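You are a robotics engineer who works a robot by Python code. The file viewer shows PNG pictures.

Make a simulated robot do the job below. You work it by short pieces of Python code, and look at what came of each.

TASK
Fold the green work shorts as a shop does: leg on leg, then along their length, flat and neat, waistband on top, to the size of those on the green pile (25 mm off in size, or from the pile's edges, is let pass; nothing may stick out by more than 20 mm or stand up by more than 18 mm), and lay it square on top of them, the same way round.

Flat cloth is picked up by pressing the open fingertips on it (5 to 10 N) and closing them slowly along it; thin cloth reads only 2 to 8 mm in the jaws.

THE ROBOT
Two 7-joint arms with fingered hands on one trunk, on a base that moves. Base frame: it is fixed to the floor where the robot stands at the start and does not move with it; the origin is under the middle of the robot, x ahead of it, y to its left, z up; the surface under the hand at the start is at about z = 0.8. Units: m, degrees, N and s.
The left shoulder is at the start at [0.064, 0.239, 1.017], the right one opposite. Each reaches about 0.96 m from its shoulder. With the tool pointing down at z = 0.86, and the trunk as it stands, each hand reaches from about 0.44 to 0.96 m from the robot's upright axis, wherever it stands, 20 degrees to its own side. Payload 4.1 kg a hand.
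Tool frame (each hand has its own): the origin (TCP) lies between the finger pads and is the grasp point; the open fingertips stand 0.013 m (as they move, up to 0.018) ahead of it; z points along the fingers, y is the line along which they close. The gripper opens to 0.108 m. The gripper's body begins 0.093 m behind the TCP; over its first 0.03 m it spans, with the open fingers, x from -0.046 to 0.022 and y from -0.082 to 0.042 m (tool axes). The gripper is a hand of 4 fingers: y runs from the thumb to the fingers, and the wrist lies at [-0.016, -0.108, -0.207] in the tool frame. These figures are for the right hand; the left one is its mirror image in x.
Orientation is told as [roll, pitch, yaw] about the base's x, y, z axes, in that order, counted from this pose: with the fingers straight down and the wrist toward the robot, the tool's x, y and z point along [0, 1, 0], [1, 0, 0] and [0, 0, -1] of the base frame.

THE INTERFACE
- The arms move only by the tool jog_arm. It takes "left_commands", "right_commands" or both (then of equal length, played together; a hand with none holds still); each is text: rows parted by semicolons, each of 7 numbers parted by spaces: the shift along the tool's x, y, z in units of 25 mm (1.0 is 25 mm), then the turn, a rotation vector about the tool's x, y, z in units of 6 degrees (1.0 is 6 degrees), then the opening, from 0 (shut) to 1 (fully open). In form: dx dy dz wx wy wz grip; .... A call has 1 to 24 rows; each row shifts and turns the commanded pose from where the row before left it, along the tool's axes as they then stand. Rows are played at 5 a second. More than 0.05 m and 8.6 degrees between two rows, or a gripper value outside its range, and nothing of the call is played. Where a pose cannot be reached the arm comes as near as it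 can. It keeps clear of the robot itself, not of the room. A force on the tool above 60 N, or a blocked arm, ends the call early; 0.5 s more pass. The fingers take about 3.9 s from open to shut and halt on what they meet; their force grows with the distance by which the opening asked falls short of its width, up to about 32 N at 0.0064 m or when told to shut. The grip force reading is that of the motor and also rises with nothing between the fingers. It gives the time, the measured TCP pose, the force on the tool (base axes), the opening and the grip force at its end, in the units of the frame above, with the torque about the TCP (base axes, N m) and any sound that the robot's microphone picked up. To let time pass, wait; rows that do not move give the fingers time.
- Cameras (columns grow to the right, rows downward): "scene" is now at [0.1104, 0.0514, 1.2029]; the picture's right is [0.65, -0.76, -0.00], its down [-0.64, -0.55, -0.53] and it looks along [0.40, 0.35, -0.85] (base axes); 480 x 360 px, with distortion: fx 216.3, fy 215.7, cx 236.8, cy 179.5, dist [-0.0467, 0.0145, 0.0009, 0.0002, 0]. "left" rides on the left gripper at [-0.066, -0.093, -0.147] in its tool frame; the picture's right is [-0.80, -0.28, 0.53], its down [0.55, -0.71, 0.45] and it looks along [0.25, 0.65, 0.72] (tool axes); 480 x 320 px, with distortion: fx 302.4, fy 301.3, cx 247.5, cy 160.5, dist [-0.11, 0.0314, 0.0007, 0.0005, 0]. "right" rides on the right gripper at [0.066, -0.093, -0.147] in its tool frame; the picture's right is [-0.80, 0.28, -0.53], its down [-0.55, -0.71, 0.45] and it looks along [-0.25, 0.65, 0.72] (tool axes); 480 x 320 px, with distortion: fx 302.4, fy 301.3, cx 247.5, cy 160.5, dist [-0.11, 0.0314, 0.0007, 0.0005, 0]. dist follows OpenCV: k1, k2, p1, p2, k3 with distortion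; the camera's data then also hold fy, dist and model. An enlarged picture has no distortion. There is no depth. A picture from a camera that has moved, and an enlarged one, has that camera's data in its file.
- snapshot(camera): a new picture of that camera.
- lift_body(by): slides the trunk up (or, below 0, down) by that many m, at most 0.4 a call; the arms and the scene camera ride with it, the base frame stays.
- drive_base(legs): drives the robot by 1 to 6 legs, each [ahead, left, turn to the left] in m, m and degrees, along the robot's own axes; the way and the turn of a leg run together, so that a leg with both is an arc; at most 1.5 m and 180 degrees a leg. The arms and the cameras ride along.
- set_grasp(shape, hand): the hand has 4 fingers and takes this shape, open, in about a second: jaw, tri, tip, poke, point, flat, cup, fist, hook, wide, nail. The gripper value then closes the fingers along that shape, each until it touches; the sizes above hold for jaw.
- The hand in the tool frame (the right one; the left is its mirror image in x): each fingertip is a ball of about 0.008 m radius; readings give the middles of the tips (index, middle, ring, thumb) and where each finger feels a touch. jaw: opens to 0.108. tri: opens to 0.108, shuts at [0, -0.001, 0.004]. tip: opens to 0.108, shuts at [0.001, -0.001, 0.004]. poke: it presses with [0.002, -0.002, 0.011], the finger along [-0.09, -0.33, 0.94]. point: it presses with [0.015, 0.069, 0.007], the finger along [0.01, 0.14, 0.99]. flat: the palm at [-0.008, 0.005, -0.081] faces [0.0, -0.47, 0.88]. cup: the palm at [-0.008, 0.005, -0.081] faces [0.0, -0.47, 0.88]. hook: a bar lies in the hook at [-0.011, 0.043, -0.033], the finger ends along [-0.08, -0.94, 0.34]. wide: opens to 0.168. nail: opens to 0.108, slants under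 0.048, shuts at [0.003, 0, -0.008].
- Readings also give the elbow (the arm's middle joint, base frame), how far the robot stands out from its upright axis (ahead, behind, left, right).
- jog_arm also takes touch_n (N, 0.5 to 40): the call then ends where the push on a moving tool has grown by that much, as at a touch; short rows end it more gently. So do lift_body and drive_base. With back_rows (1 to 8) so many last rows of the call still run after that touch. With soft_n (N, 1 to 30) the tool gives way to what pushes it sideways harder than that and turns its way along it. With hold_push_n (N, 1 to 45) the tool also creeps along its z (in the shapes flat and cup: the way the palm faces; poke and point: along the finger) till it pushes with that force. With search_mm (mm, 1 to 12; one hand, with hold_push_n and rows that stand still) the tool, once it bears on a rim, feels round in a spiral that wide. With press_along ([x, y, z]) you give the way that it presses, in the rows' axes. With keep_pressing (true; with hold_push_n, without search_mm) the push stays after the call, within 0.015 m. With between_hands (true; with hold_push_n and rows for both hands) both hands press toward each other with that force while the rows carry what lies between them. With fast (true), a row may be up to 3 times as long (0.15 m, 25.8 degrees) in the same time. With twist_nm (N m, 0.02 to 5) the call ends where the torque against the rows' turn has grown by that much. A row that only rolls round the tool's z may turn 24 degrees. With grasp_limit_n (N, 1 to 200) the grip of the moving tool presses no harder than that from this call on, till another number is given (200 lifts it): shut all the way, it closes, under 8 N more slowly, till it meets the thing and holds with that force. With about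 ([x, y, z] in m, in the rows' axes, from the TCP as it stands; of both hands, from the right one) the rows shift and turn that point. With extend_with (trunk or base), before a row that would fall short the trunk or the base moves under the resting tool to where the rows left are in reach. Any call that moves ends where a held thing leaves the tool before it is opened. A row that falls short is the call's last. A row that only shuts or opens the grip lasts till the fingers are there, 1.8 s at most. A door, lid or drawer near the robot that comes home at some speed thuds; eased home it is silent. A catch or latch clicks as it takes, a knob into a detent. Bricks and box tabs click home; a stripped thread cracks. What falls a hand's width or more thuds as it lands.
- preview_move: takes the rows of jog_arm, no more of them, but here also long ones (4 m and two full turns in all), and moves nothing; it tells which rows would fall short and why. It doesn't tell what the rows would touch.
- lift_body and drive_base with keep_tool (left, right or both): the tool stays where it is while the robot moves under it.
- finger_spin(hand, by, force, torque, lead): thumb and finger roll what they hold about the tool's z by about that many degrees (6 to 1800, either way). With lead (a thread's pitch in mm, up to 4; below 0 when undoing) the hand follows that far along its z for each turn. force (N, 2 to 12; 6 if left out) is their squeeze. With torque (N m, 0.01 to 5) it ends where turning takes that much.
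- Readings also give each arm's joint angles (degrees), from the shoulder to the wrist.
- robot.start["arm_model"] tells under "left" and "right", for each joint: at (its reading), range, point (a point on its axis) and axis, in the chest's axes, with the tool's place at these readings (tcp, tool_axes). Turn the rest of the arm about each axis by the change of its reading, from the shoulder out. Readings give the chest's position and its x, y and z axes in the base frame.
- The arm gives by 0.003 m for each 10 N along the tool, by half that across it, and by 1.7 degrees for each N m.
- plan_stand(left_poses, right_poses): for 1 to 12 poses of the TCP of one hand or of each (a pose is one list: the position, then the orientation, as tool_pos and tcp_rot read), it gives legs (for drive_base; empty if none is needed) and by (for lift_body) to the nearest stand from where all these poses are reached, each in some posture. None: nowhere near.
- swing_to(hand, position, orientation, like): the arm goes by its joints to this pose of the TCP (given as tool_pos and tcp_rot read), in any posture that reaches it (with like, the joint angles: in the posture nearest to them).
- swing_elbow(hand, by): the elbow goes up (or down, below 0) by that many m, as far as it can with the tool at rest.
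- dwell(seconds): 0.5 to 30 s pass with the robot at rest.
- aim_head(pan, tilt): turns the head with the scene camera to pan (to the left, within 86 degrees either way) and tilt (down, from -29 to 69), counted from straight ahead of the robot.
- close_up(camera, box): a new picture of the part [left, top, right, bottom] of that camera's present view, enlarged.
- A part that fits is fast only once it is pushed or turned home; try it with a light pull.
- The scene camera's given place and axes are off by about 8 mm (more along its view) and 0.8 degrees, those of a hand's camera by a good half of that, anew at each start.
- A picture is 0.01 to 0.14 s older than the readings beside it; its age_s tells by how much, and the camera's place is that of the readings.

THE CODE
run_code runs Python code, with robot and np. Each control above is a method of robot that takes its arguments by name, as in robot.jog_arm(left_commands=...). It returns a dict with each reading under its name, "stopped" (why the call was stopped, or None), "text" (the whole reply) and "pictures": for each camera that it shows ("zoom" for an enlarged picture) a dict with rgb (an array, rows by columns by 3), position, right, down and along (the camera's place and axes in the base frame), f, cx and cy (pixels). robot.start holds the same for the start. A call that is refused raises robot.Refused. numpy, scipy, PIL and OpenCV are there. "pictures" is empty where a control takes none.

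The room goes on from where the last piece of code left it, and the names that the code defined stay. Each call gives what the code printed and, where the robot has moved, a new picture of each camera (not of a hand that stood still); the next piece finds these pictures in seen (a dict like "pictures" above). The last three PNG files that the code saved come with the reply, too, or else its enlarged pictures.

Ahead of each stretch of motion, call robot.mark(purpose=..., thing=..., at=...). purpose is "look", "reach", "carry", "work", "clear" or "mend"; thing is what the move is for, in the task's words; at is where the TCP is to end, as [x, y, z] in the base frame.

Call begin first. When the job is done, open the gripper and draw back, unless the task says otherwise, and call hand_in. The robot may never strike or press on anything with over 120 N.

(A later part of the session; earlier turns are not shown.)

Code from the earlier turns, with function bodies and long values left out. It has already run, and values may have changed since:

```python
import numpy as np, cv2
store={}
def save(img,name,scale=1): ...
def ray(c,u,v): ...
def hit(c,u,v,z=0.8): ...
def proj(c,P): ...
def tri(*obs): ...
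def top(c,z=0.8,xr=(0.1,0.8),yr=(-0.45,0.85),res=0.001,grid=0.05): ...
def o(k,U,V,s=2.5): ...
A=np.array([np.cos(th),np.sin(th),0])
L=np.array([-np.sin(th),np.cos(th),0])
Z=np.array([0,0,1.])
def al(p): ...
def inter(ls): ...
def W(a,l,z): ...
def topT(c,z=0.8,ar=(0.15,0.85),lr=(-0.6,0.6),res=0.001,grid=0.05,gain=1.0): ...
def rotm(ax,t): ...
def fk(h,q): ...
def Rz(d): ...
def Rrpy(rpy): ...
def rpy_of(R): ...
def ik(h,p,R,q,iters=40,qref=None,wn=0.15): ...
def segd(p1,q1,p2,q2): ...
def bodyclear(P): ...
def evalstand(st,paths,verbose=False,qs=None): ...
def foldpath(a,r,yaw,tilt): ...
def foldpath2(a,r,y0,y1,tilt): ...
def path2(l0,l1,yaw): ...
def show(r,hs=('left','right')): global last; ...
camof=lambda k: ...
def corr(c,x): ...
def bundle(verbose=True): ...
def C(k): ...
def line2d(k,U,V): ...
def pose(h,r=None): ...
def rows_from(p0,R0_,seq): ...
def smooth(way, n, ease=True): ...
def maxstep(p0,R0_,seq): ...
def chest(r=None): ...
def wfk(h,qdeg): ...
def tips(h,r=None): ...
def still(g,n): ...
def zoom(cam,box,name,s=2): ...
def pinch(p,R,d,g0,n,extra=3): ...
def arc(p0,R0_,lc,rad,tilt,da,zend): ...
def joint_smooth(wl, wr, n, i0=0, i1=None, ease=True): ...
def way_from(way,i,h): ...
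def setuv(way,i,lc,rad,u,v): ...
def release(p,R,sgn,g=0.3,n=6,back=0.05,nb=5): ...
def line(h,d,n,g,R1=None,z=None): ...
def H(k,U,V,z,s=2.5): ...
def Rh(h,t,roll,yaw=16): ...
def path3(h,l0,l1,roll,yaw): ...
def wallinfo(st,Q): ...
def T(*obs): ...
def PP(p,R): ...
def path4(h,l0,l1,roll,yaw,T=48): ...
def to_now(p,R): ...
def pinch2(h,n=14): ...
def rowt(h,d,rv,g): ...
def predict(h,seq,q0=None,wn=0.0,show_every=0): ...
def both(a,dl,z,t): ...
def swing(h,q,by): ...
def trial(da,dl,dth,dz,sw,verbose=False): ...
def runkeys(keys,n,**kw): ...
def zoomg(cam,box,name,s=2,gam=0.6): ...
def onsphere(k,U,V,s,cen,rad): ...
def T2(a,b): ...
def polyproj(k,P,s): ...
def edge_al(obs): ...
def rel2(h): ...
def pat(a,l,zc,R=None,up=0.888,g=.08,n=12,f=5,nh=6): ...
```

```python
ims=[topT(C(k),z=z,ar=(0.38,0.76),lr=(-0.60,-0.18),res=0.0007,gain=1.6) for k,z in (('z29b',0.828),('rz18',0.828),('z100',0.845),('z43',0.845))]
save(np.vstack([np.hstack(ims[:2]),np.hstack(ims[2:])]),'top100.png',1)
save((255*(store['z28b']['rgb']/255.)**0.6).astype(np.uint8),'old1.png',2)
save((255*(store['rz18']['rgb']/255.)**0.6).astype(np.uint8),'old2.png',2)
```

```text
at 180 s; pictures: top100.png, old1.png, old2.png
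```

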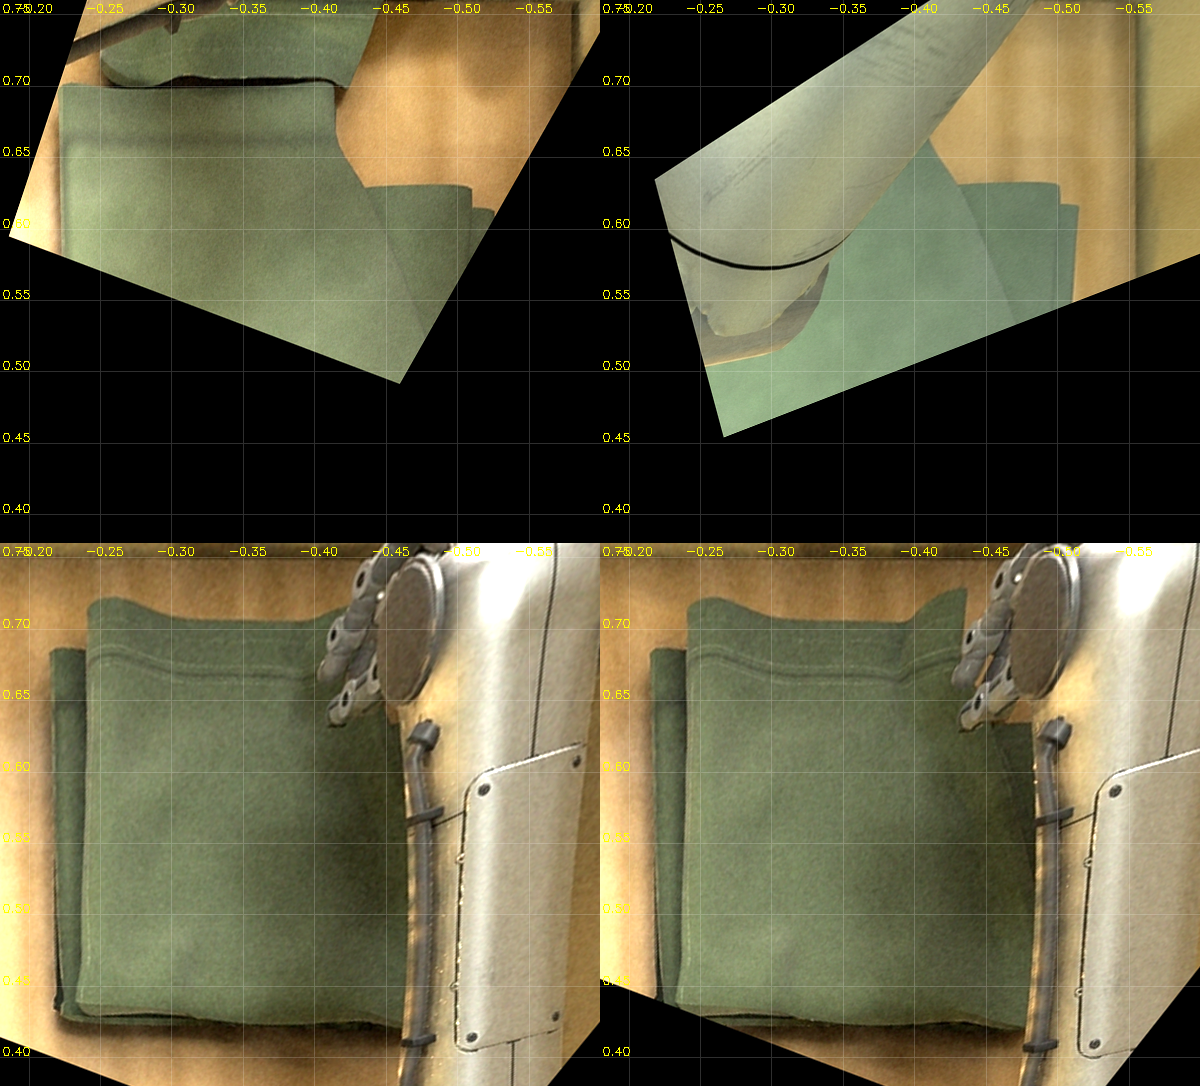

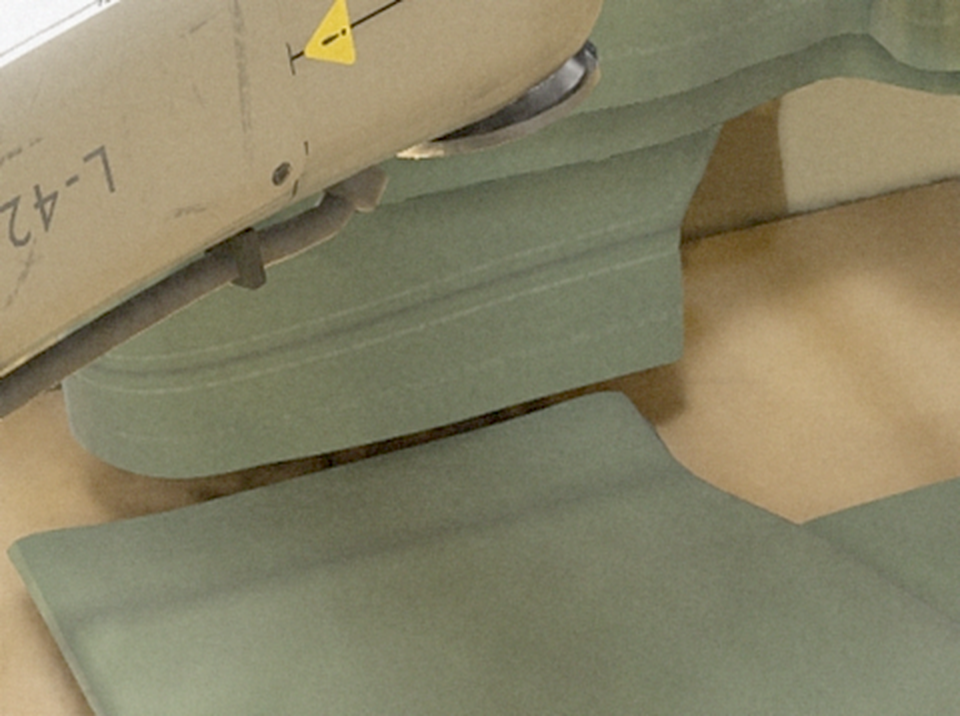

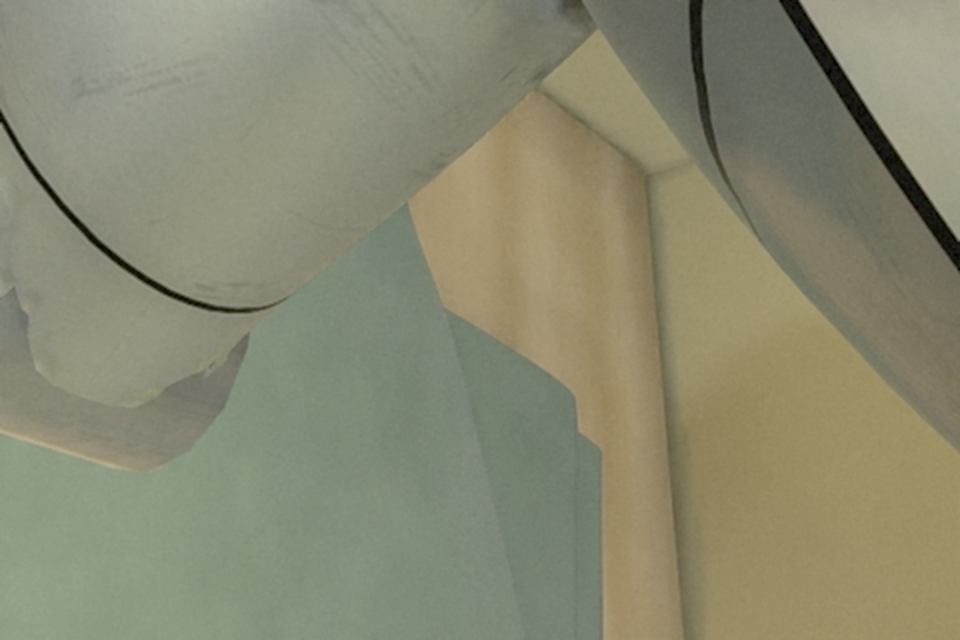

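```python
p,R=pose('right');q=W(0.677,-0.262,0.855)
seq=smooth([(p,R,.08),(np.r_[(p[:2]+q[:2])/2,0.895],R,.08),(np.r_[q[:2],0.878],R,.08),(q,R,.08)],12)
predict('right',seq,show_every=4)
print(robot.preview_move(right_commands=rows_from(p,R,seq))['text'][:300])
robot.mark(purpose='work',thing='green work shorts: press the waistband fold flat and square it on the pile',at=list(map(float,q)))
r=robot.jog_arm(right_commands=rows_from(p,R,seq));show(r,['right'])
if r['stopped'] and 'held thing' in r['stopped']:
    p,R=pose('right');r=robot.jog_arm(right_commands=rows_from(p,R,smooth([(p,R,.08),(np.r_[q[:2],min(0.878,p[2]-0.002)],R,.08),(q,R,.08)],8)));show(r,['right'])
r=robot.jog_arm(right_commands=still(.08,6),hold_push_n=6);show(r,['right'])
zoomg('scene',[215,105,345,215],'z102',2)
p=robot.snapshot(camera='right')['pictures']['right'];store['r102']=p;save((255*(p['rgb']/255.)**0.6).astype(np.uint8),'r102.png',2)
```

```text
right [ 0.636 -0.343  0.898] [ 36.  18. -27.  90.  19. -76.  24.] 0.000 elb [ 0.2  -0.37  0.99] fore [ 0.51 -0.29  1.08] cap [ 0.53 -0.4   1.11]
right [ 0.671 -0.274  0.886] [ 40.  11. -31.  83.  14. -74.  28.] 0.000 elb [ 0.23 -0.33  0.99] fore [ 0.54 -0.22  1.07] cap [ 0.57 -0.33  1.11]
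right [ 0.677 -0.262  0.855] [ 39.   9. -33.  78.  12. -69.  29.] 0.000 elb [ 0.23 -0.32  0.99] fore [ 0.54 -0.21  1.04] cap [ 0.58 -0.32  1.07]
every row is in reach
right fingertips at the last pose, as now bent (base frame): [[0.733, -0.054, 0.85], [0.737, -0.073, 0.851], [0.739, -0.089, 0.855], [0.71, -0.067, 0.851]]
t 182.5 stopped None base [-0.012, 0.0386, -4.5] chest [-0.0086, 0.0393, 1.2655]
  right alz [ 0.6768 -0.261   0.8543] rpy [0.4, -2.0, 10.1] F [0.9, 0.9, 0.1] w 0.0086 gf 0.0 
     q [39.8, 11.6, -36.2, 79.5, 13.8, -68.6, 32.3] elb [ 0.23  -0.33   0.991]
t 184.2 stopped None base [-0.0121, 0.0386, -4.5] chest [-0.0095, 0.0395, 1.2655]
  right alz [ 0.6778 -0.2609  0.8509] rpy [0.4, -2.2, 10.1] F [0.2, 0.0, 6.0] w 0.009 gf 0.1 
     q [39.8, 11.4, -36.3, 78.8, 13.6, -67.7, 32.2] elb [ 0.229 -0.329  0.991]
at 184 s; pictures: scene, right, z102.png, r102.png
```

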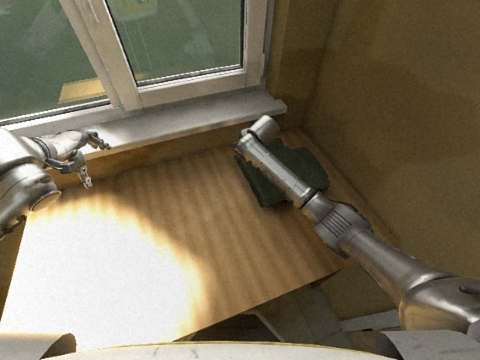

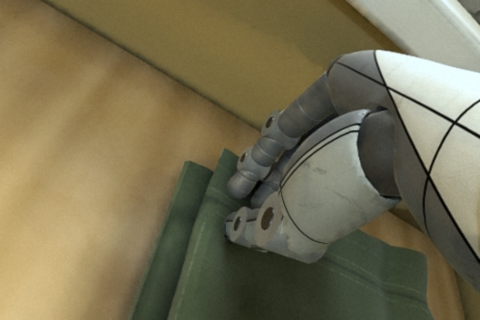

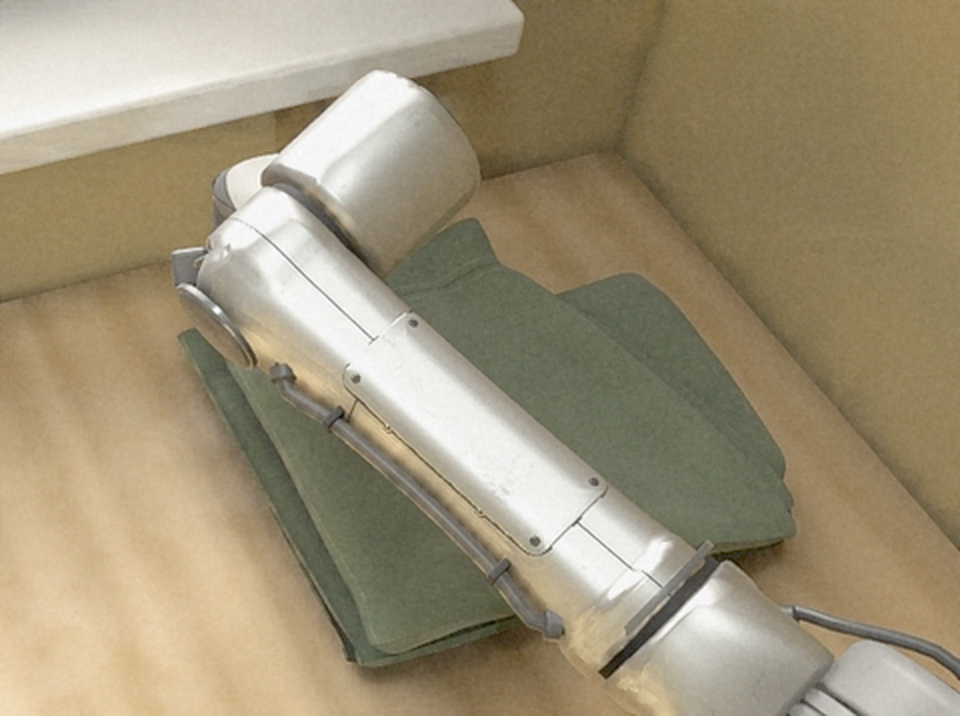

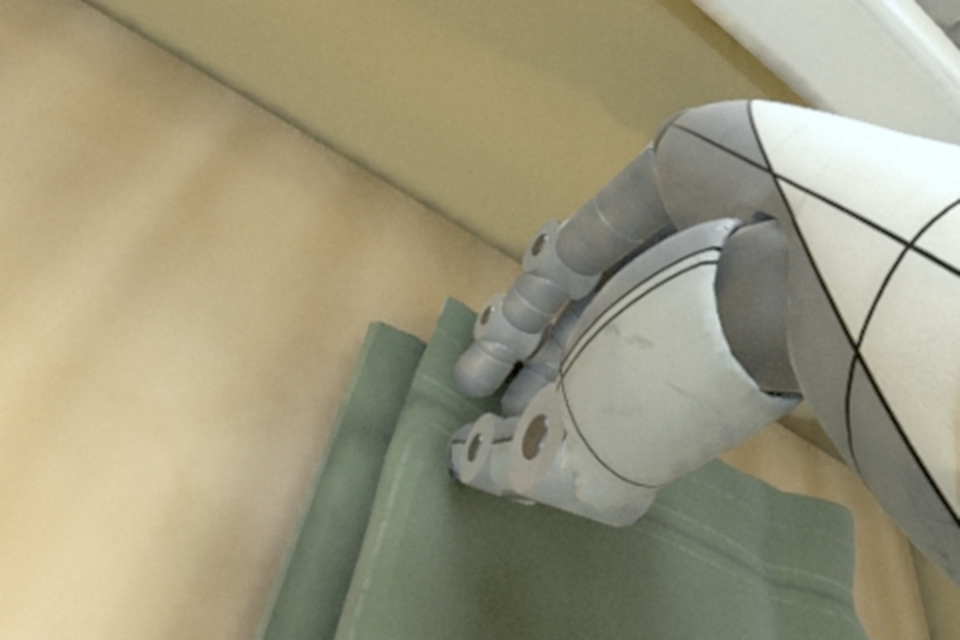

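```python
zoomg('scene',[262,128,330,195],'z103',2,0.55)
zoomg('right',[330,215,470,320],'r103',2,0.55)
print('right waist corner',T(('z102',477,220,2),('r102',851,507,2)))
print('right stitch',T(('z102',497,260,2),('r102',853,590,2)))
print('left corner',H('r102',447,297,0.845,2),'pile corner',H('r102',372,321,0.8276,2))
ims=[topT(C(k),z=z,ar=(0.38,0.76),lr=(-0.60,-0.18),res=0.0007,gain=1.6) for k,z in (('z102',0.84),('r102',0.84))]
save(np.hstack(ims),'top101.png',1)
```

```text
right waist corner (array([ 0.7086, -0.434 ,  0.8558]), array([0.0037, 0.0037]))
right stitch (array([ 0.6735, -0.4314,  0.8516]), array([0.0035, 0.0035]))
left corner [ 0.7158 -0.2374  0.845 ] pile corner [ 0.7055 -0.2204  0.8276]
at 184 s; pictures: z103.png, r103.png, top101.png
```

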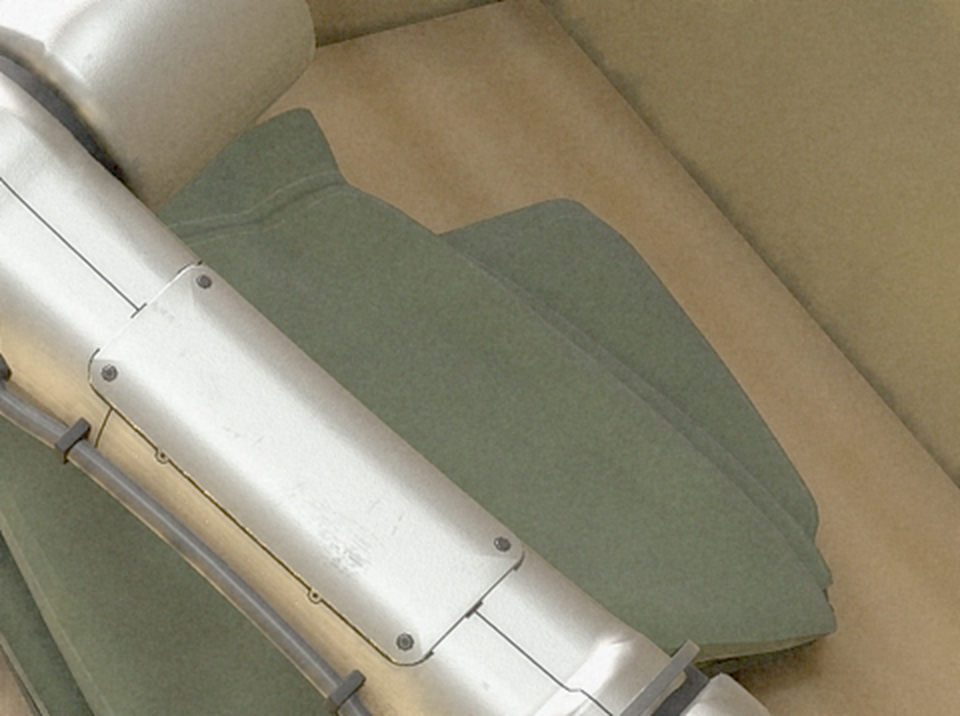

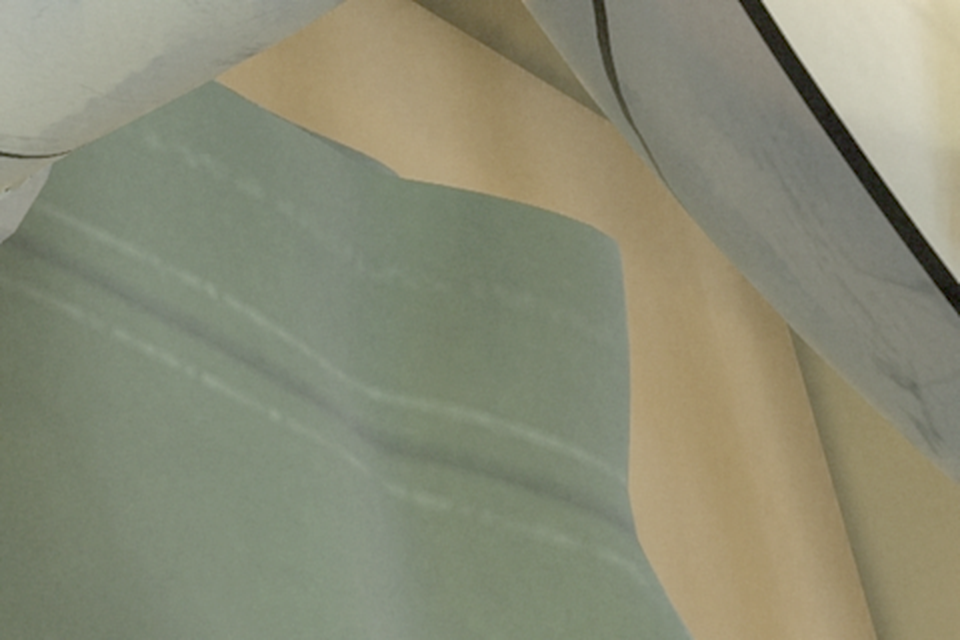

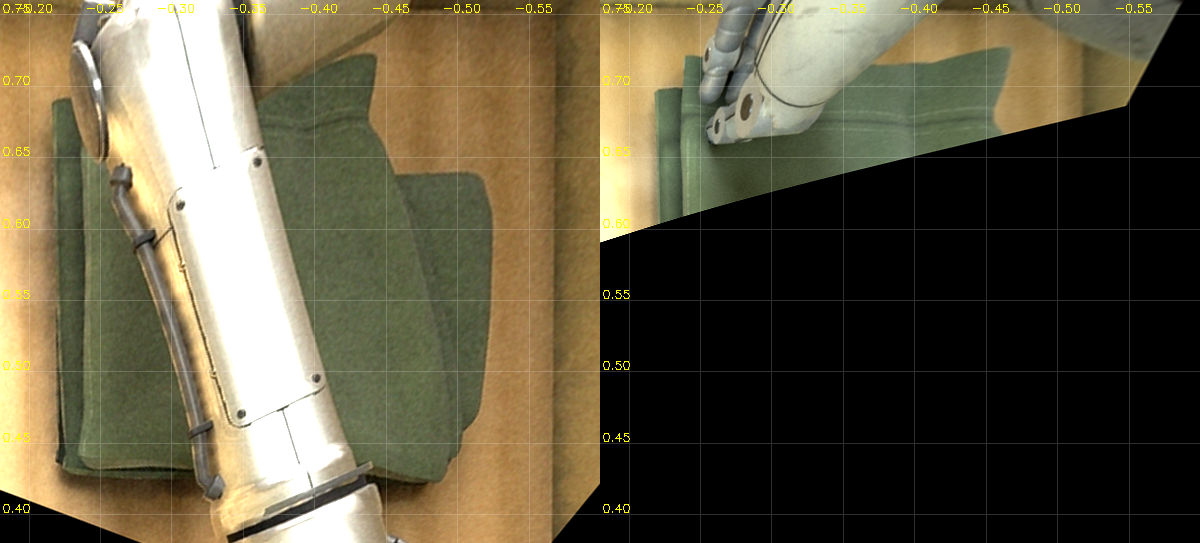

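```python
robot.mark(purpose='work',thing='green work shorts: square them on the pile',at=list(map(float,W(0.675,-0.250,0.851))))
r=robot.jog_arm(right_commands=line('right',0.011*L-0.003*A,7,.08),hold_push_n=6);show(r,['right'])
zoomg('scene',[215,105,345,215],'z104',2)
p=robot.snapshot(camera='right')['pictures']['right'];store['r104']=p;save((255*(p['rgb']/255.)**0.6).astype(np.uint8),'r104.png',2)
ims=[topT(C(k),z=z,ar=(0.38,0.76),lr=(-0.60,-0.18),res=0.0007,gain=1.6) for k,z in (('z104',0.84),('r104',0.84))]
save(np.hstack(ims),'top102.png',1)
```

```text
t 186.1 stopped None base [-0.012, 0.0386, -4.5] chest [-0.0093, 0.0391, 1.2655]
  right alz [ 0.6749 -0.2529  0.8508] rpy [0.3, -2.3, 10.0] F [1.8, -2.6, 6.0] w 0.0082 gf 0.1 
     q [39.3, 10.8, -36.6, 79.5, 12.5, -68.4, 33.0] elb [ 0.228 -0.325  0.988]
at 186 s; pictures: scene, right, z104.png, r104.png, top102.png
```

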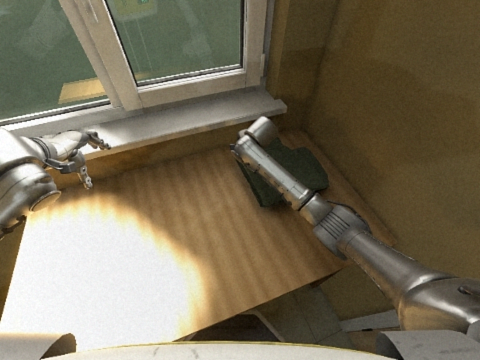

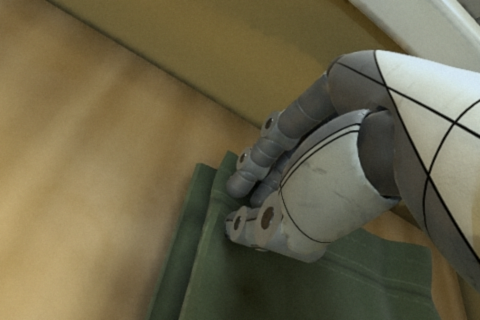

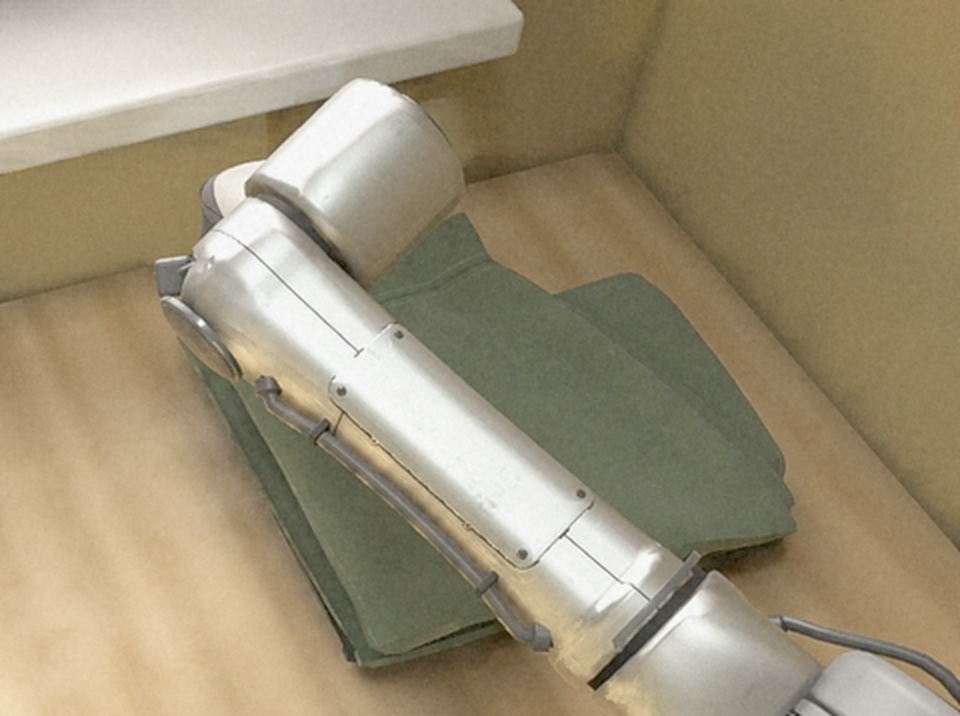

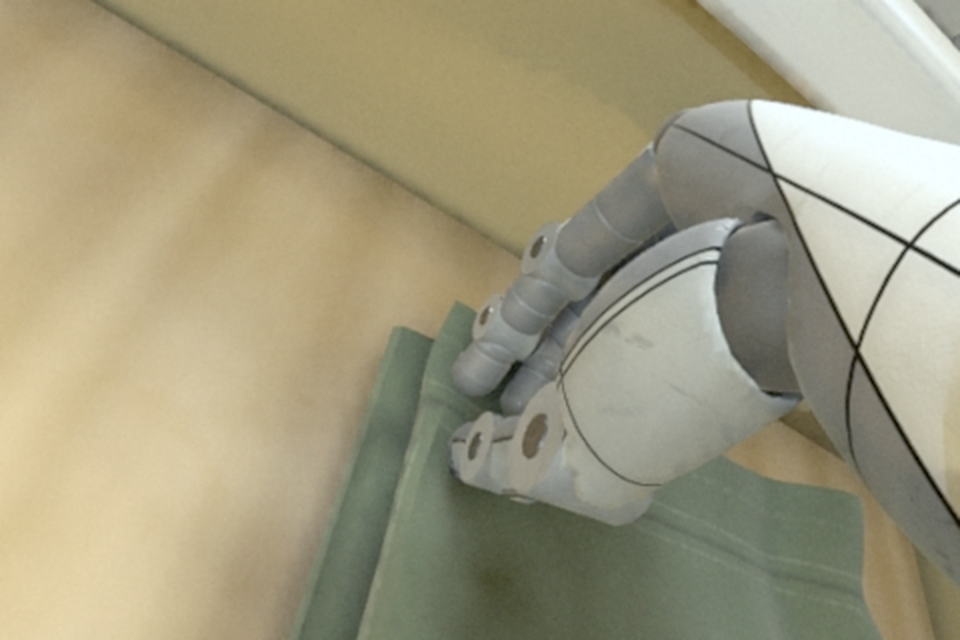

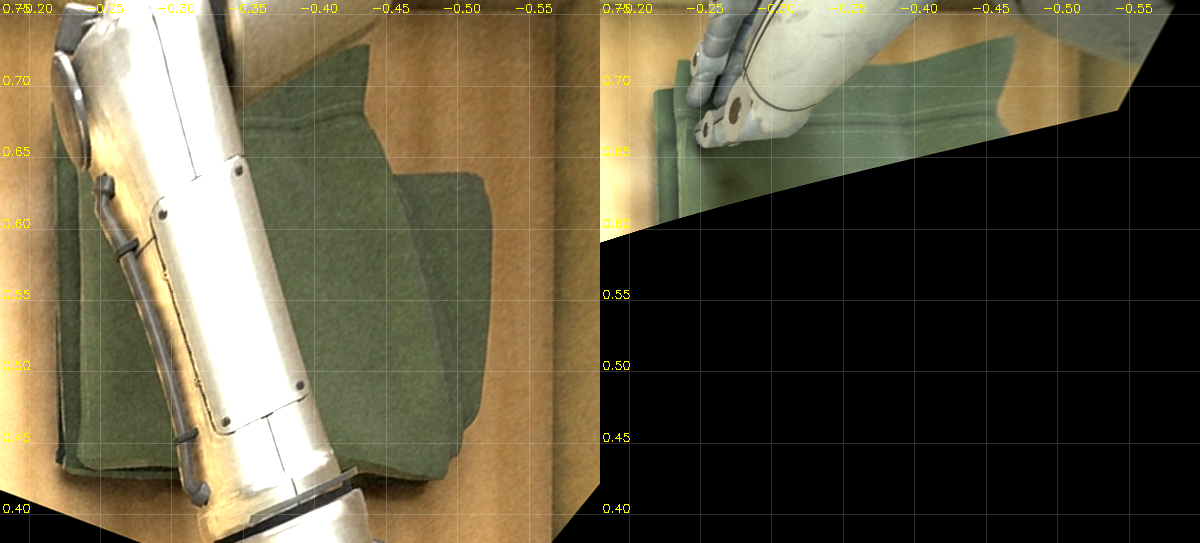

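```python
print('right waist corner',T(('z104',465,213,2),('r104',858,494,2)))
p,R=pose('right');q=W(0.680,-0.429,0.872)
way=[(p,R,.08),(p+0.022*Z,R,.08),(W(0.668,-0.30,0.890),R,.08),(W(0.670,-0.36,0.897),R,.08)]
seq=smooth(way,10)
predict('right',seq+smooth([way[-1],(W(0.680,-0.425,0.895),R,.08),(W(0.680,-0.429,0.845),R,.08)],8),show_every=3)
robot.mark(purpose='work',thing='green work shorts: press the curled waistband corner flat',at=list(map(float,W(0.680,-0.429,0.845))))
seq=smooth([(p,R,.08),(p+0.022*Z,R,.08),(W(0.668,-0.29,0.892),R,.08)],7)
r=robot.jog_arm(right_commands=rows_from(p,R,seq));show(r,['right'])
zoomg('scene',[215,105,345,215],'z105',2)
p=robot.snapshot(camera='right')['pictures']['right'];store['r105']=p;save((255*(p['rgb']/255.)**0.6).astype(np.uint8),'r105.png',2)
```

```text
right waist corner (array([ 0.7102, -0.4252,  0.8617]), array([0.0027, 0.0027]))
right [ 0.674 -0.257  0.879] [ 41.  12. -36.  82.  14. -72.  33.] 0.000 elb [ 0.24 -0.33  1.  ] fore [ 0.54 -0.2   1.06] cap [ 0.57 -0.31  1.1 ]
right [ 0.667 -0.31   0.892] [ 41.  16. -33.  84.  19. -72.  29.] 0.000 elb [ 0.23 -0.36  1.  ] fore [ 0.53 -0.26  1.07] cap [ 0.57 -0.37  1.11]
right [ 0.669 -0.352  0.897] [ 41.  19. -31.  82.  22. -70.  25.] 0.000 elb [ 0.22 -0.38  1.01] fore [ 0.54 -0.3   1.08] cap [ 0.56 -0.41  1.11]
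right [ 0.675 -0.392  0.897] [ 43.  22. -29.  78.  26. -68.  22.] 0.000 elb [ 0.23 -0.4   1.02] fore [ 0.55 -0.33  1.08] cap [ 0.57 -0.45  1.11]
right [ 0.68  -0.426  0.891] [ 44.  23. -28.  74.  29. -64.  18.] 0.000 elb [ 0.23 -0.41  1.03] fore [ 0.55 -0.37  1.08] cap [ 0.57 -0.48  1.1 ]
right [ 0.68  -0.429  0.845] [ 43.  22. -29.  68.  29. -58.  17.] 0.000 elb [ 0.22 -0.4   1.02] fore [ 0.55 -0.37  1.04] cap [ 0.57 -0.49  1.06]
t 187.9 stopped None base [-0.012, 0.0386, -4.5] chest [-0.0086, 0.0389, 1.266]
  right alz [ 0.6674 -0.2877  0.8891] rpy [0.2, -2.2, 10.0] F [-0.7, 3.1, -2.3] w 0.009 gf 0.0 
     q [40.5, 15.8, -35.0, 85.3, 17.3, -72.7, 31.8] elb [ 0.225 -0.357  1.001]
at 188 s; pictures: scene, right, z105.png, r105.png
```

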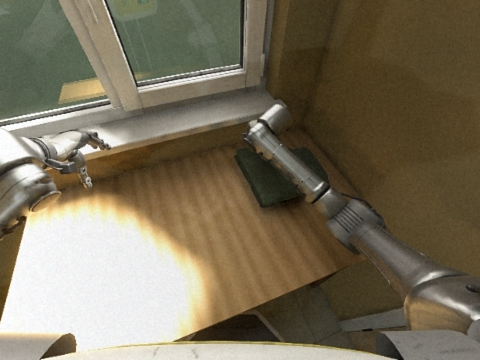

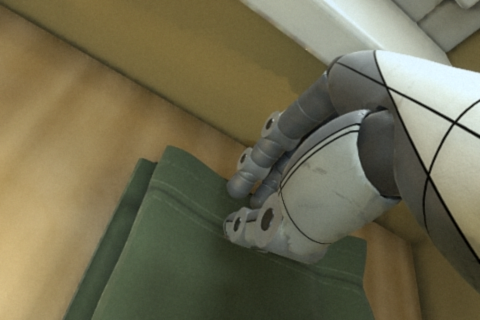

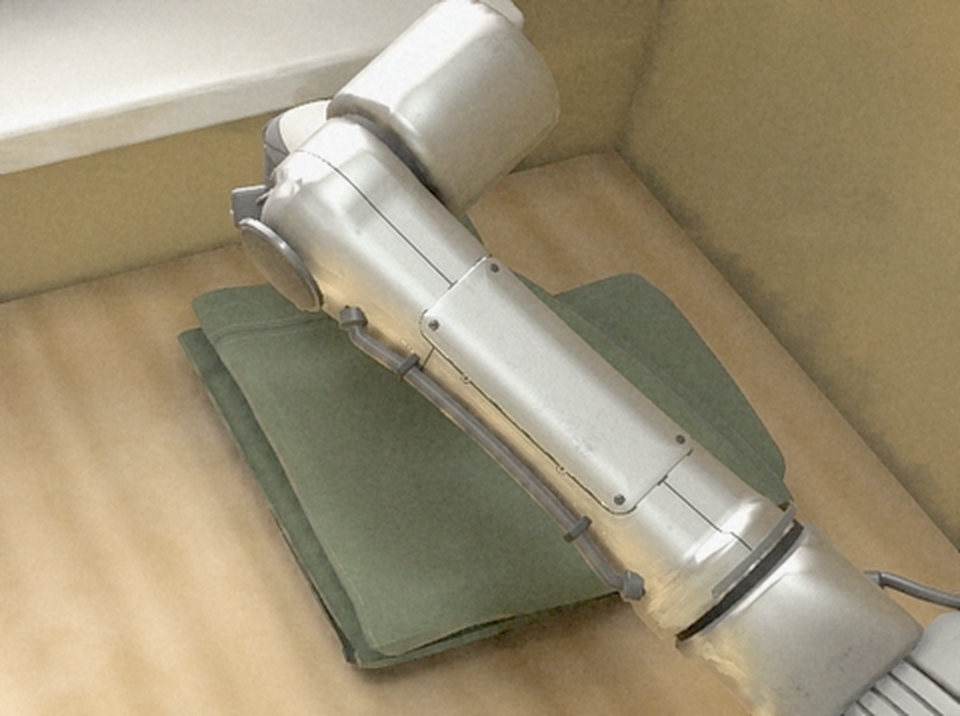

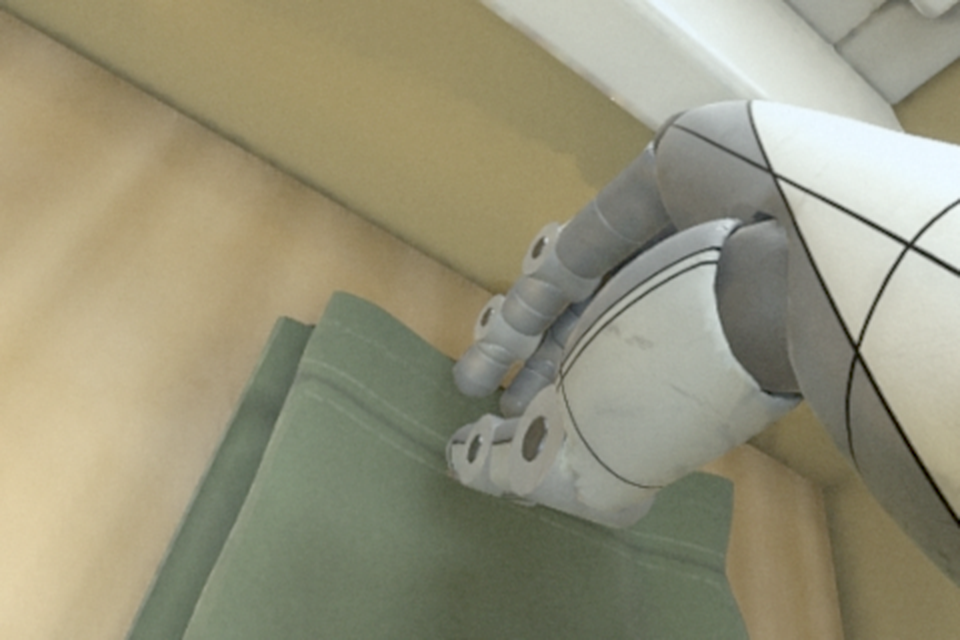

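```python
print('left corner',T(('z105',193,300,2),('r105',335,292,2)))
print('pile corner',T(('z105',179,334,2),('r105',280,316,2)))
print('right corner (r104,r105)',T(('r104',858,494,2),('r105',731,481,2)))
print('right corner (z104,r105)',T(('z104',465,213,2),('r105',731,481,2)))
print('right stitch (z104,r105)',T(('z104',489,258,2),('r105',726,563,2)))
print('pile right corner',T(('z28b',622,392,2),('zp3',0,0,2)) if 0 else '')
ims=[topT(C(k),z=z,ar=(0.56,0.76),lr=(-0.56,-0.18),res=0.0005,gain=1.6) for k,z in (('r105',0.845),('z29b',0.828))]
save(np.vstack(ims),'top103.png',1)
```

```text
left corner (array([ 0.7122, -0.2348,  0.8453]), array([0.0019, 0.0019]))
pile corner (array([ 0.7038, -0.2218,  0.827 ]), array([0.0019, 0.0019]))
right corner (r104,r105) (array([ 0.7099, -0.4231,  0.8644]), array([0.0011, 0.0011]))
right corner (z104,r105) (array([ 0.7098, -0.4259,  0.8605]), array([0.0016, 0.0016]))
right stitch (z104,r105) (array([ 0.6721, -0.4251,  0.855 ]), array([0.0025, 0.0025]))
pile right corner
at 188 s; pictures: top103.png
```

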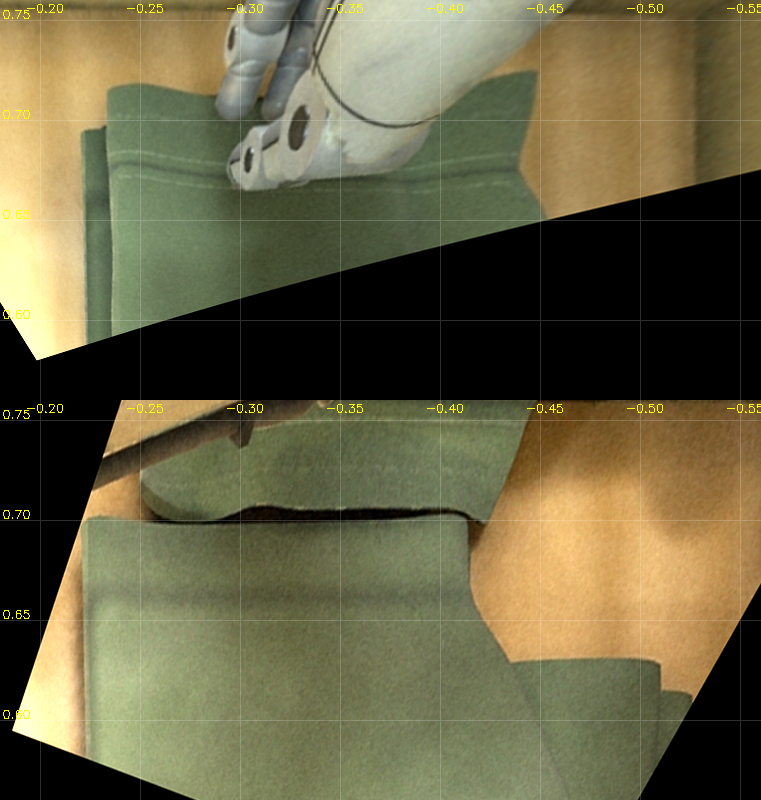

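```python
p,R=pose('right')
way=[(p,R,.08),(W(0.672,-0.36,0.897),R,.08),(W(0.680,-0.422,0.893),R,.08),(W(0.681,-0.427,0.878),R,.08),(W(0.681,-0.428,0.858),R,.08)]
r=robot.jog_arm(right_commands=rows_from(p,R,smooth(way,12)));show(r,['right'])
if r['stopped'] is None or 'held thing' in r['stopped']:
    p,R_=pose('right')
    r=robot.jog_arm(right_commands=rows_from(p,R_,smooth([(p,R_,.08),(W(0.681,-0.429,0.840),R,.08)],7,ease=False)),touch_n=6);show(r,['right'])
print(tips('right'))
zoomg('scene',[255,115,320,175],'z106',2,0.5)
zoomg('right',[170,130,330,260],'r106',2,0.55)
```

```text
t 190.7 stopped None base [-0.012, 0.0386, -4.5] chest [-0.0085, 0.0386, 1.266]
  right alz [ 0.6811 -0.4288  0.8581] rpy [0.2, -2.0, 10.0] F [0.2, 0.3, -1.1] w 0.009 gf 0.2 
     q [43.0, 23.1, -29.7, 70.4, 29.2, -60.2, 17.7] elb [ 0.222 -0.404  1.029]
t 192.3 stopped stopped in row 6 (right hand): the force on the tool changed by as much as was asked; the commanded pose now lies on the row's line, as far along as the tool got base [-0.0121, 0.0386, -4.5] chest [-0.0089, 0.0386, 1.2659]
  right alz [ 0.6808 -0.4283  0.8501] rpy [0.2, -2.1, 10.0] F [-1.4, -0.2, 1.6] w 0.009 gf 0.0 
     q [42.7, 22.7, -29.9, 69.4, 29.0, -59.1, 17.5] elb [ 0.222 -0.402  1.027]
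[[ 0.7834 -0.2138  0.8471]
 [ 0.786  -0.2317  0.8465]
 [ 0.7885 -0.2487  0.8509]
 [ 0.7604 -0.2265  0.8467]]
at 192 s; pictures: scene, right, z106.png, r106.png
```

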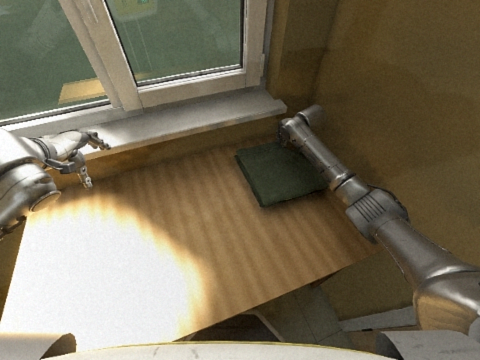

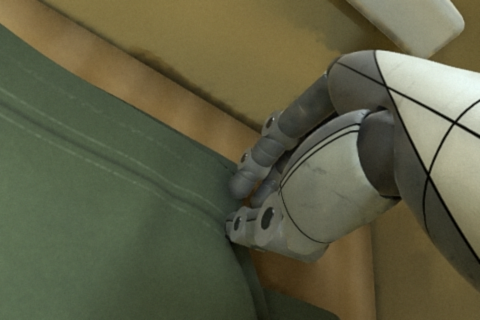

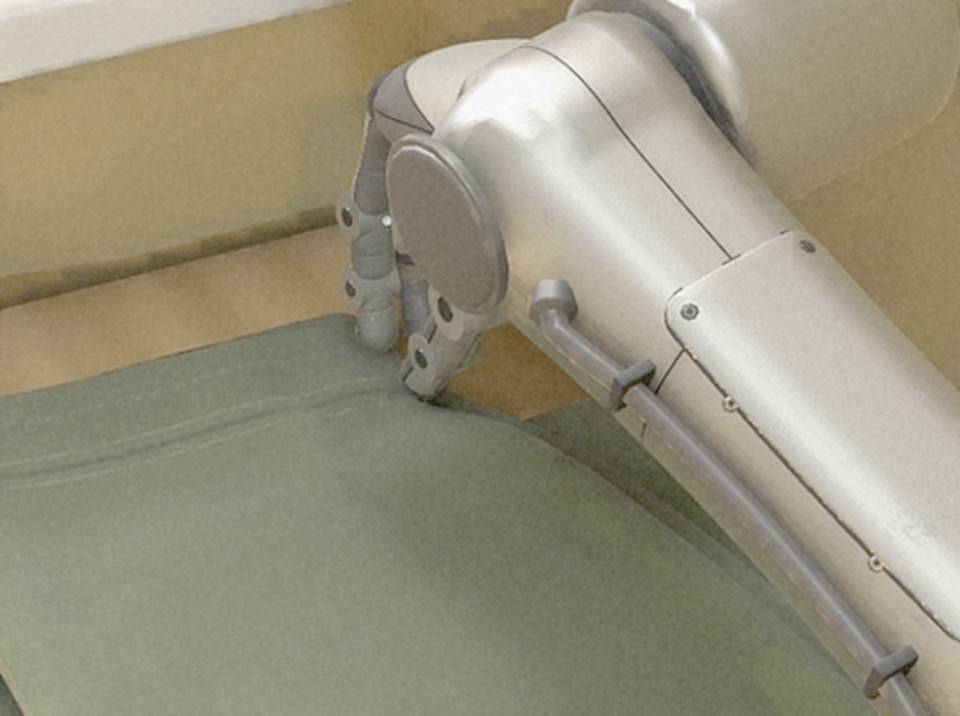

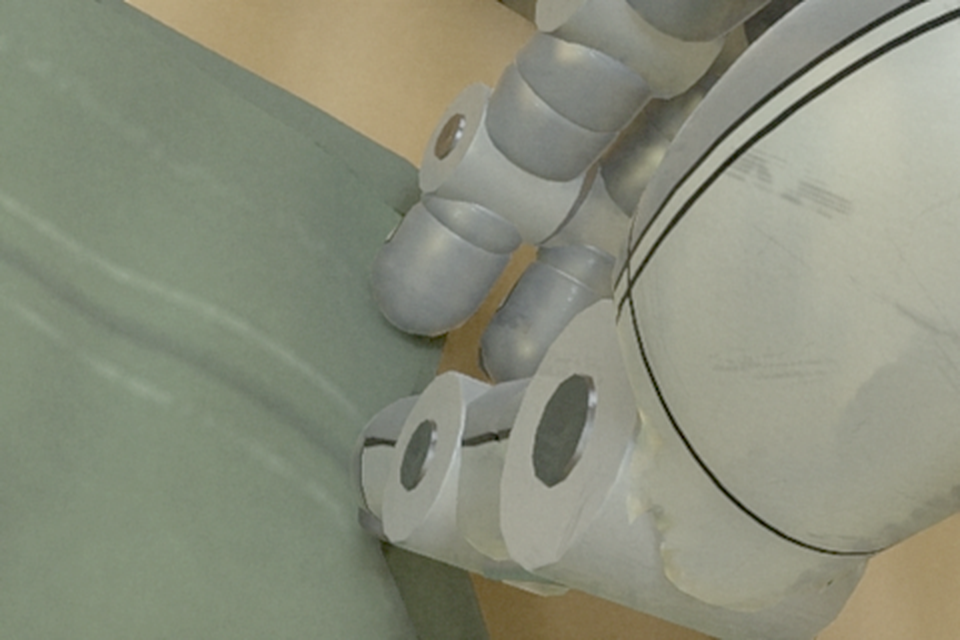

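```python
r=robot.jog_arm(right_commands=still(.08,8),hold_push_n=7);show(r,['right'])
p,R=pose('right')
# candidate retreat
for q,RR in ((W(0.42,-0.40,0.96),Rh('right',15,0,10)),(W(0.40,-0.42,0.95),Rh('right',20,0,10)),(W(0.45,-0.43,0.93),Rh('right',10,0,10))):
    seq=smooth([(p,R,.08),(p+0.03*Z,R,.08),(W(0.60,-0.42,0.92),R,.08),(q,RR,.08)],16)
    predict('right',seq,show_every=4);print()
```

```text
t 194.1 stopped None base [-0.0121, 0.0386, -4.5] chest [-0.0097, 0.0387, 1.2659]
  right alz [ 0.6812 -0.4286  0.8494] rpy [0.2, -2.3, 10.0] F [-2.1, -1.5, 6.9] w 0.0082 gf 0.1 
     q [42.7, 22.6, -29.9, 69.1, 28.9, -58.7, 17.5] elb [ 0.222 -0.401  1.027]
right [ 0.666 -0.427  0.897] [ 42.  25. -28.  78.  30. -66.  19.] 0.000 elb [ 0.21 -0.42  1.03] fore [ 0.54 -0.37  1.09] cap [ 0.56 -0.48  1.11]
right [ 0.57  -0.417  0.93 ] [ 30.  31. -24. 104.  28. -76.  25.] 0.000 elb [ 0.13 -0.45  1.  ] fore [ 0.43 -0.36  1.11] cap [ 0.46 -0.47  1.14]
right [ 0.481 -0.407  0.952] [ 17.  36. -20. 124.  24. -76.  27.] 0.000 elb [ 0.04 -0.45  0.97] fore [ 0.32 -0.35  1.11] cap [ 0.35 -0.46  1.15]
right [ 0.42 -0.4   0.96] [  6.  38. -16. 135.  22. -73.  28.] 0.000 elb [-0.03 -0.45  0.96] fore [ 0.25 -0.34  1.11] cap [ 0.27 -0.46  1.15]

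right [ 0.663 -0.426  0.899] [ 42.  25. -28.  79.  29. -67.  20.] 0.000 elb [ 0.21 -0.42  1.03] fore [ 0.54 -0.37  1.09] cap [ 0.55 -0.48  1.11]
right [ 0.562 -0.418  0.929] [ 28.  32. -24. 106.  27. -75.  25.] 0.000 elb [ 0.12 -0.45  0.99] fore [ 0.42 -0.36  1.11] cap [ 0.44 -0.47  1.14]
right [ 0.466 -0.417  0.946] [ 12.  37. -18. 125.  23. -70.  26.] 0.000 elb [ 0.01 -0.45  0.97] fore [ 0.3  -0.36  1.1 ] cap [ 0.32 -0.47  1.14]
right [ 0.4  -0.42  0.95] [ -1.  39. -12. 135.  22. -63.  25.] 0.000 elb [-0.08 -0.44  0.96] fore [ 0.22 -0.36  1.09] cap [ 0.23 -0.48  1.12]

right [ 0.672 -0.427  0.894] [ 43.  25. -29.  76.  30. -65.  19.] 0.000 elb [ 0.22 -0.41  1.03] fore [ 0.54 -0.37  1.08] cap [ 0.56 -0.49  1.11]
right [ 0.586 -0.419  0.922] [ 33.  30. -25.  99.  28. -75.  24.] 0.000 elb [ 0.15 -0.44  1.  ] fore [ 0.45 -0.36  1.11] cap [ 0.48 -0.48  1.14]
right [ 0.506 -0.423  0.929] [ 20.  35. -21. 116.  27. -75.  25.] 0.000 elb [ 0.06 -0.46  0.98] fore [ 0.36 -0.37  1.1 ] cap [ 0.38 -0.48  1.14]
right [ 0.45 -0.43  0.93] [ 11.  38. -17. 125.  26. -73.  25.] 0.000 elb [-0.   -0.46  0.97] fore [ 0.29 -0.37  1.1 ] cap [ 0.32 -0.49  1.13]
at 194 s; pictures: scene
```

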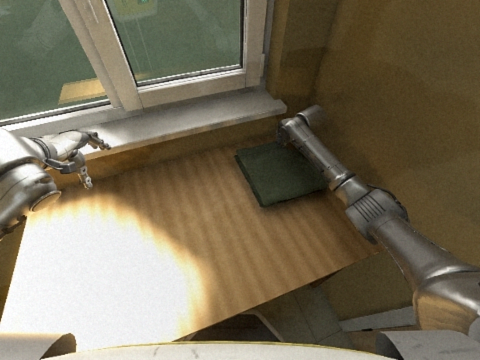

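```python
def camat(p,R):
    c=dict(store['r105']);pp,RR=pose('right')
    c['position']=p+R@np.array([0.066,-0.093,-0.147])
    c['right']=R@np.array([-0.80,0.28,-0.53]);c['down']=R@np.array([-0.55,-0.71,0.45]);c['along']=R@np.array([-0.25,0.65,0.72]);return c
pts=np.array([W(0.71,-0.235,.845),W(0.71,-0.428,.85),W(0.635,-0.53,.83),W(0.42,-0.49,.85),W(0.435,-0.233,.845)])
p,R=pose('right')
for q,RR in ((W(0.36,-0.42,0.94),Rh('right',18,0,10)),(W(0.35,-0.44,0.90),Rh('right',18,0,10)),(W(0.35,-0.45,0.90),Rh('right',15,0,0)),(W(0.34,-0.45,0.89),Rh('right',20,0,5))):
    print(al(q),(2*proj(camat(q,RR),pts)).round(0).tolist())
    seq=smooth([(p,R,.08),(p+0.03*Z,R,.08),(W(0.60,-0.42,0.92),R,.2),(W(0.44,-0.43,0.925),RR,.7),(q,RR,1)],18)
    predict('right',seq,show_every=6);print(robot.preview_move(right_commands=rows_from(p,R,seq))['text'][:200]);print()
```

```text
[ 0.36 -0.42  0.94] [[242.0, 75.0], [453.0, 198.0], [538.0, 321.0], [513.0, 509.0], [-4.0, 241.0]]
right [ 0.616 -0.421  0.918] [ 37.  29. -26.  92.  29. -73.  22.] 0.000 elb [ 0.17 -0.43  1.01] fore [ 0.49 -0.36  1.1 ] cap [ 0.51 -0.48  1.13]
right [ 0.464 -0.43   0.924] [  9.  37. -17. 123.  23. -65.  24.] 0.000 elb [-0.01 -0.45  0.96] fore [ 0.29 -0.37  1.07] cap [ 0.31 -0.49  1.11]
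right [ 0.36 -0.42  0.94] [ -7.  41. -11. 138.  23. -62.  25.] 0.000 elb [-0.12 -0.43  0.97] fore [ 0.18 -0.36  1.08] cap [ 0.2  -0.48  1.12]
every row is in reach
right fingertips at the last pose, as now bent (base frame): [[0.472, -0.294, 0.937], [0.476, -0.312, 0.936], [0.478, -0.329, 0.94], [0.451, -0.306, 0.93]]

[ 0.35 -0.44  0.9 ] [[243.0, 12.0], [460.0, 144.0], [548.0, 268.0], [528.0, 433.0], [-24.0, 127.0]]
right [ 0.612 -0.421  0.918] [ 36.  29. -26.  93.  29. -74.  23.] 0.000 elb [ 0.17 -0.44  1.01] fore [ 0.48 -0.36  1.11] cap [ 0.51 -0.48  1.13]
right [ 0.455 -0.429  0.925] [  7.  37. -17. 124.  22. -64.  24.] 0.000 elb [-0.02 -0.44  0.96] fore [ 0.28 -0.37  1.07] cap [ 0.3  -0.49  1.11]
right [ 0.35 -0.44  0.9 ] [-11.  41. -10. 133.  23. -54.  21.] 0.000 elb [-0.15 -0.43  0.97] fore [ 0.18 -0.38  1.05] cap [ 0.19 -0.5   1.08]
every row is in reach
right fingertips at the last pose, as now bent (base frame): [[0.467, -0.315, 0.897], [0.472, -0.334, 0.896], [0.474, -0.351, 0.9], [0.446, -0.328, 0.89]]

[ 0.35 -0.45  0.9 ] [[140.0, -40.0], [397.0, 83.0], [503.0, 207.0], [500.0, 395.0], [-157.0, 148.0]]
right [ 0.611 -0.421  0.919] [ 36.  29. -26.  93.  29. -74.  23.] 0.000 elb [ 0.17 -0.44  1.01] fore [ 0.48 -0.36  1.11] cap [ 0.5  -0.48  1.13]
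right [ 0.454 -0.428  0.925] [  9.  34. -18. 125.  16. -71.  33.] 0.000 elb [-0.01 -0.43  0.95] fore [ 0.29 -0.36  1.08] cap [ 0.31 -0.47  1.12]
right [ 0.35 -0.45  0.9 ] [ -9.  38. -10. 133.  17. -62.  30.] 0.000 elb [-0.13 -0.42  0.96] fore [ 0.19 -0.37  1.05] cap [ 0.2  -0.49  1.09]
every row is in reach
right fingertips at the last pose, as now bent (base frame): [[0.472, -0.327, 0.896], [0.473, -0.345, 0.895], [0.472, -0.363, 0.898], [0.448, -0.335, 0.891]]

[ 0.34 -0.45  0.89] [[186.0, -4.0], [418.0, 119.0], [515.0, 237.0], [511.0, 391.0], [-87.0, 111.0]]
right [ 0.608 -0.421  0.919] [ 36.  29. -26.  94.  29. -74.  23.] 0.000 elb [ 0.17 -0.44  1.01] fore [ 0.48 -0.36  1.11] cap [ 0.5  -0.48  1.13]
right [ 0.446 -0.429  0.925] [  4.  35. -16. 126.  17. -62.  28.] 0.000 elb [-0.04 -0.43  0.95] fore [ 0.27 -0.36  1.06] cap [ 0.28 -0.48  1.1 ]
right [ 0.34 -0.45  0.89] [-14.  39.  -9. 132.  19. -50.  24.] 0.000 elb [-0.16 -0.41  0.97] fore [ 0.16 -0.38  1.03] cap [ 0.17 -0.5   1.06]
every row is in reach
right fingertips at the last pose, as now bent (base frame): [[0.461, -0.329, 0.887], [0.464, -0.347, 0.886], [0.465, -0.365, 0.889], [0.439, -0.339, 0.88]]
at 194 s; pictures: scene
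```

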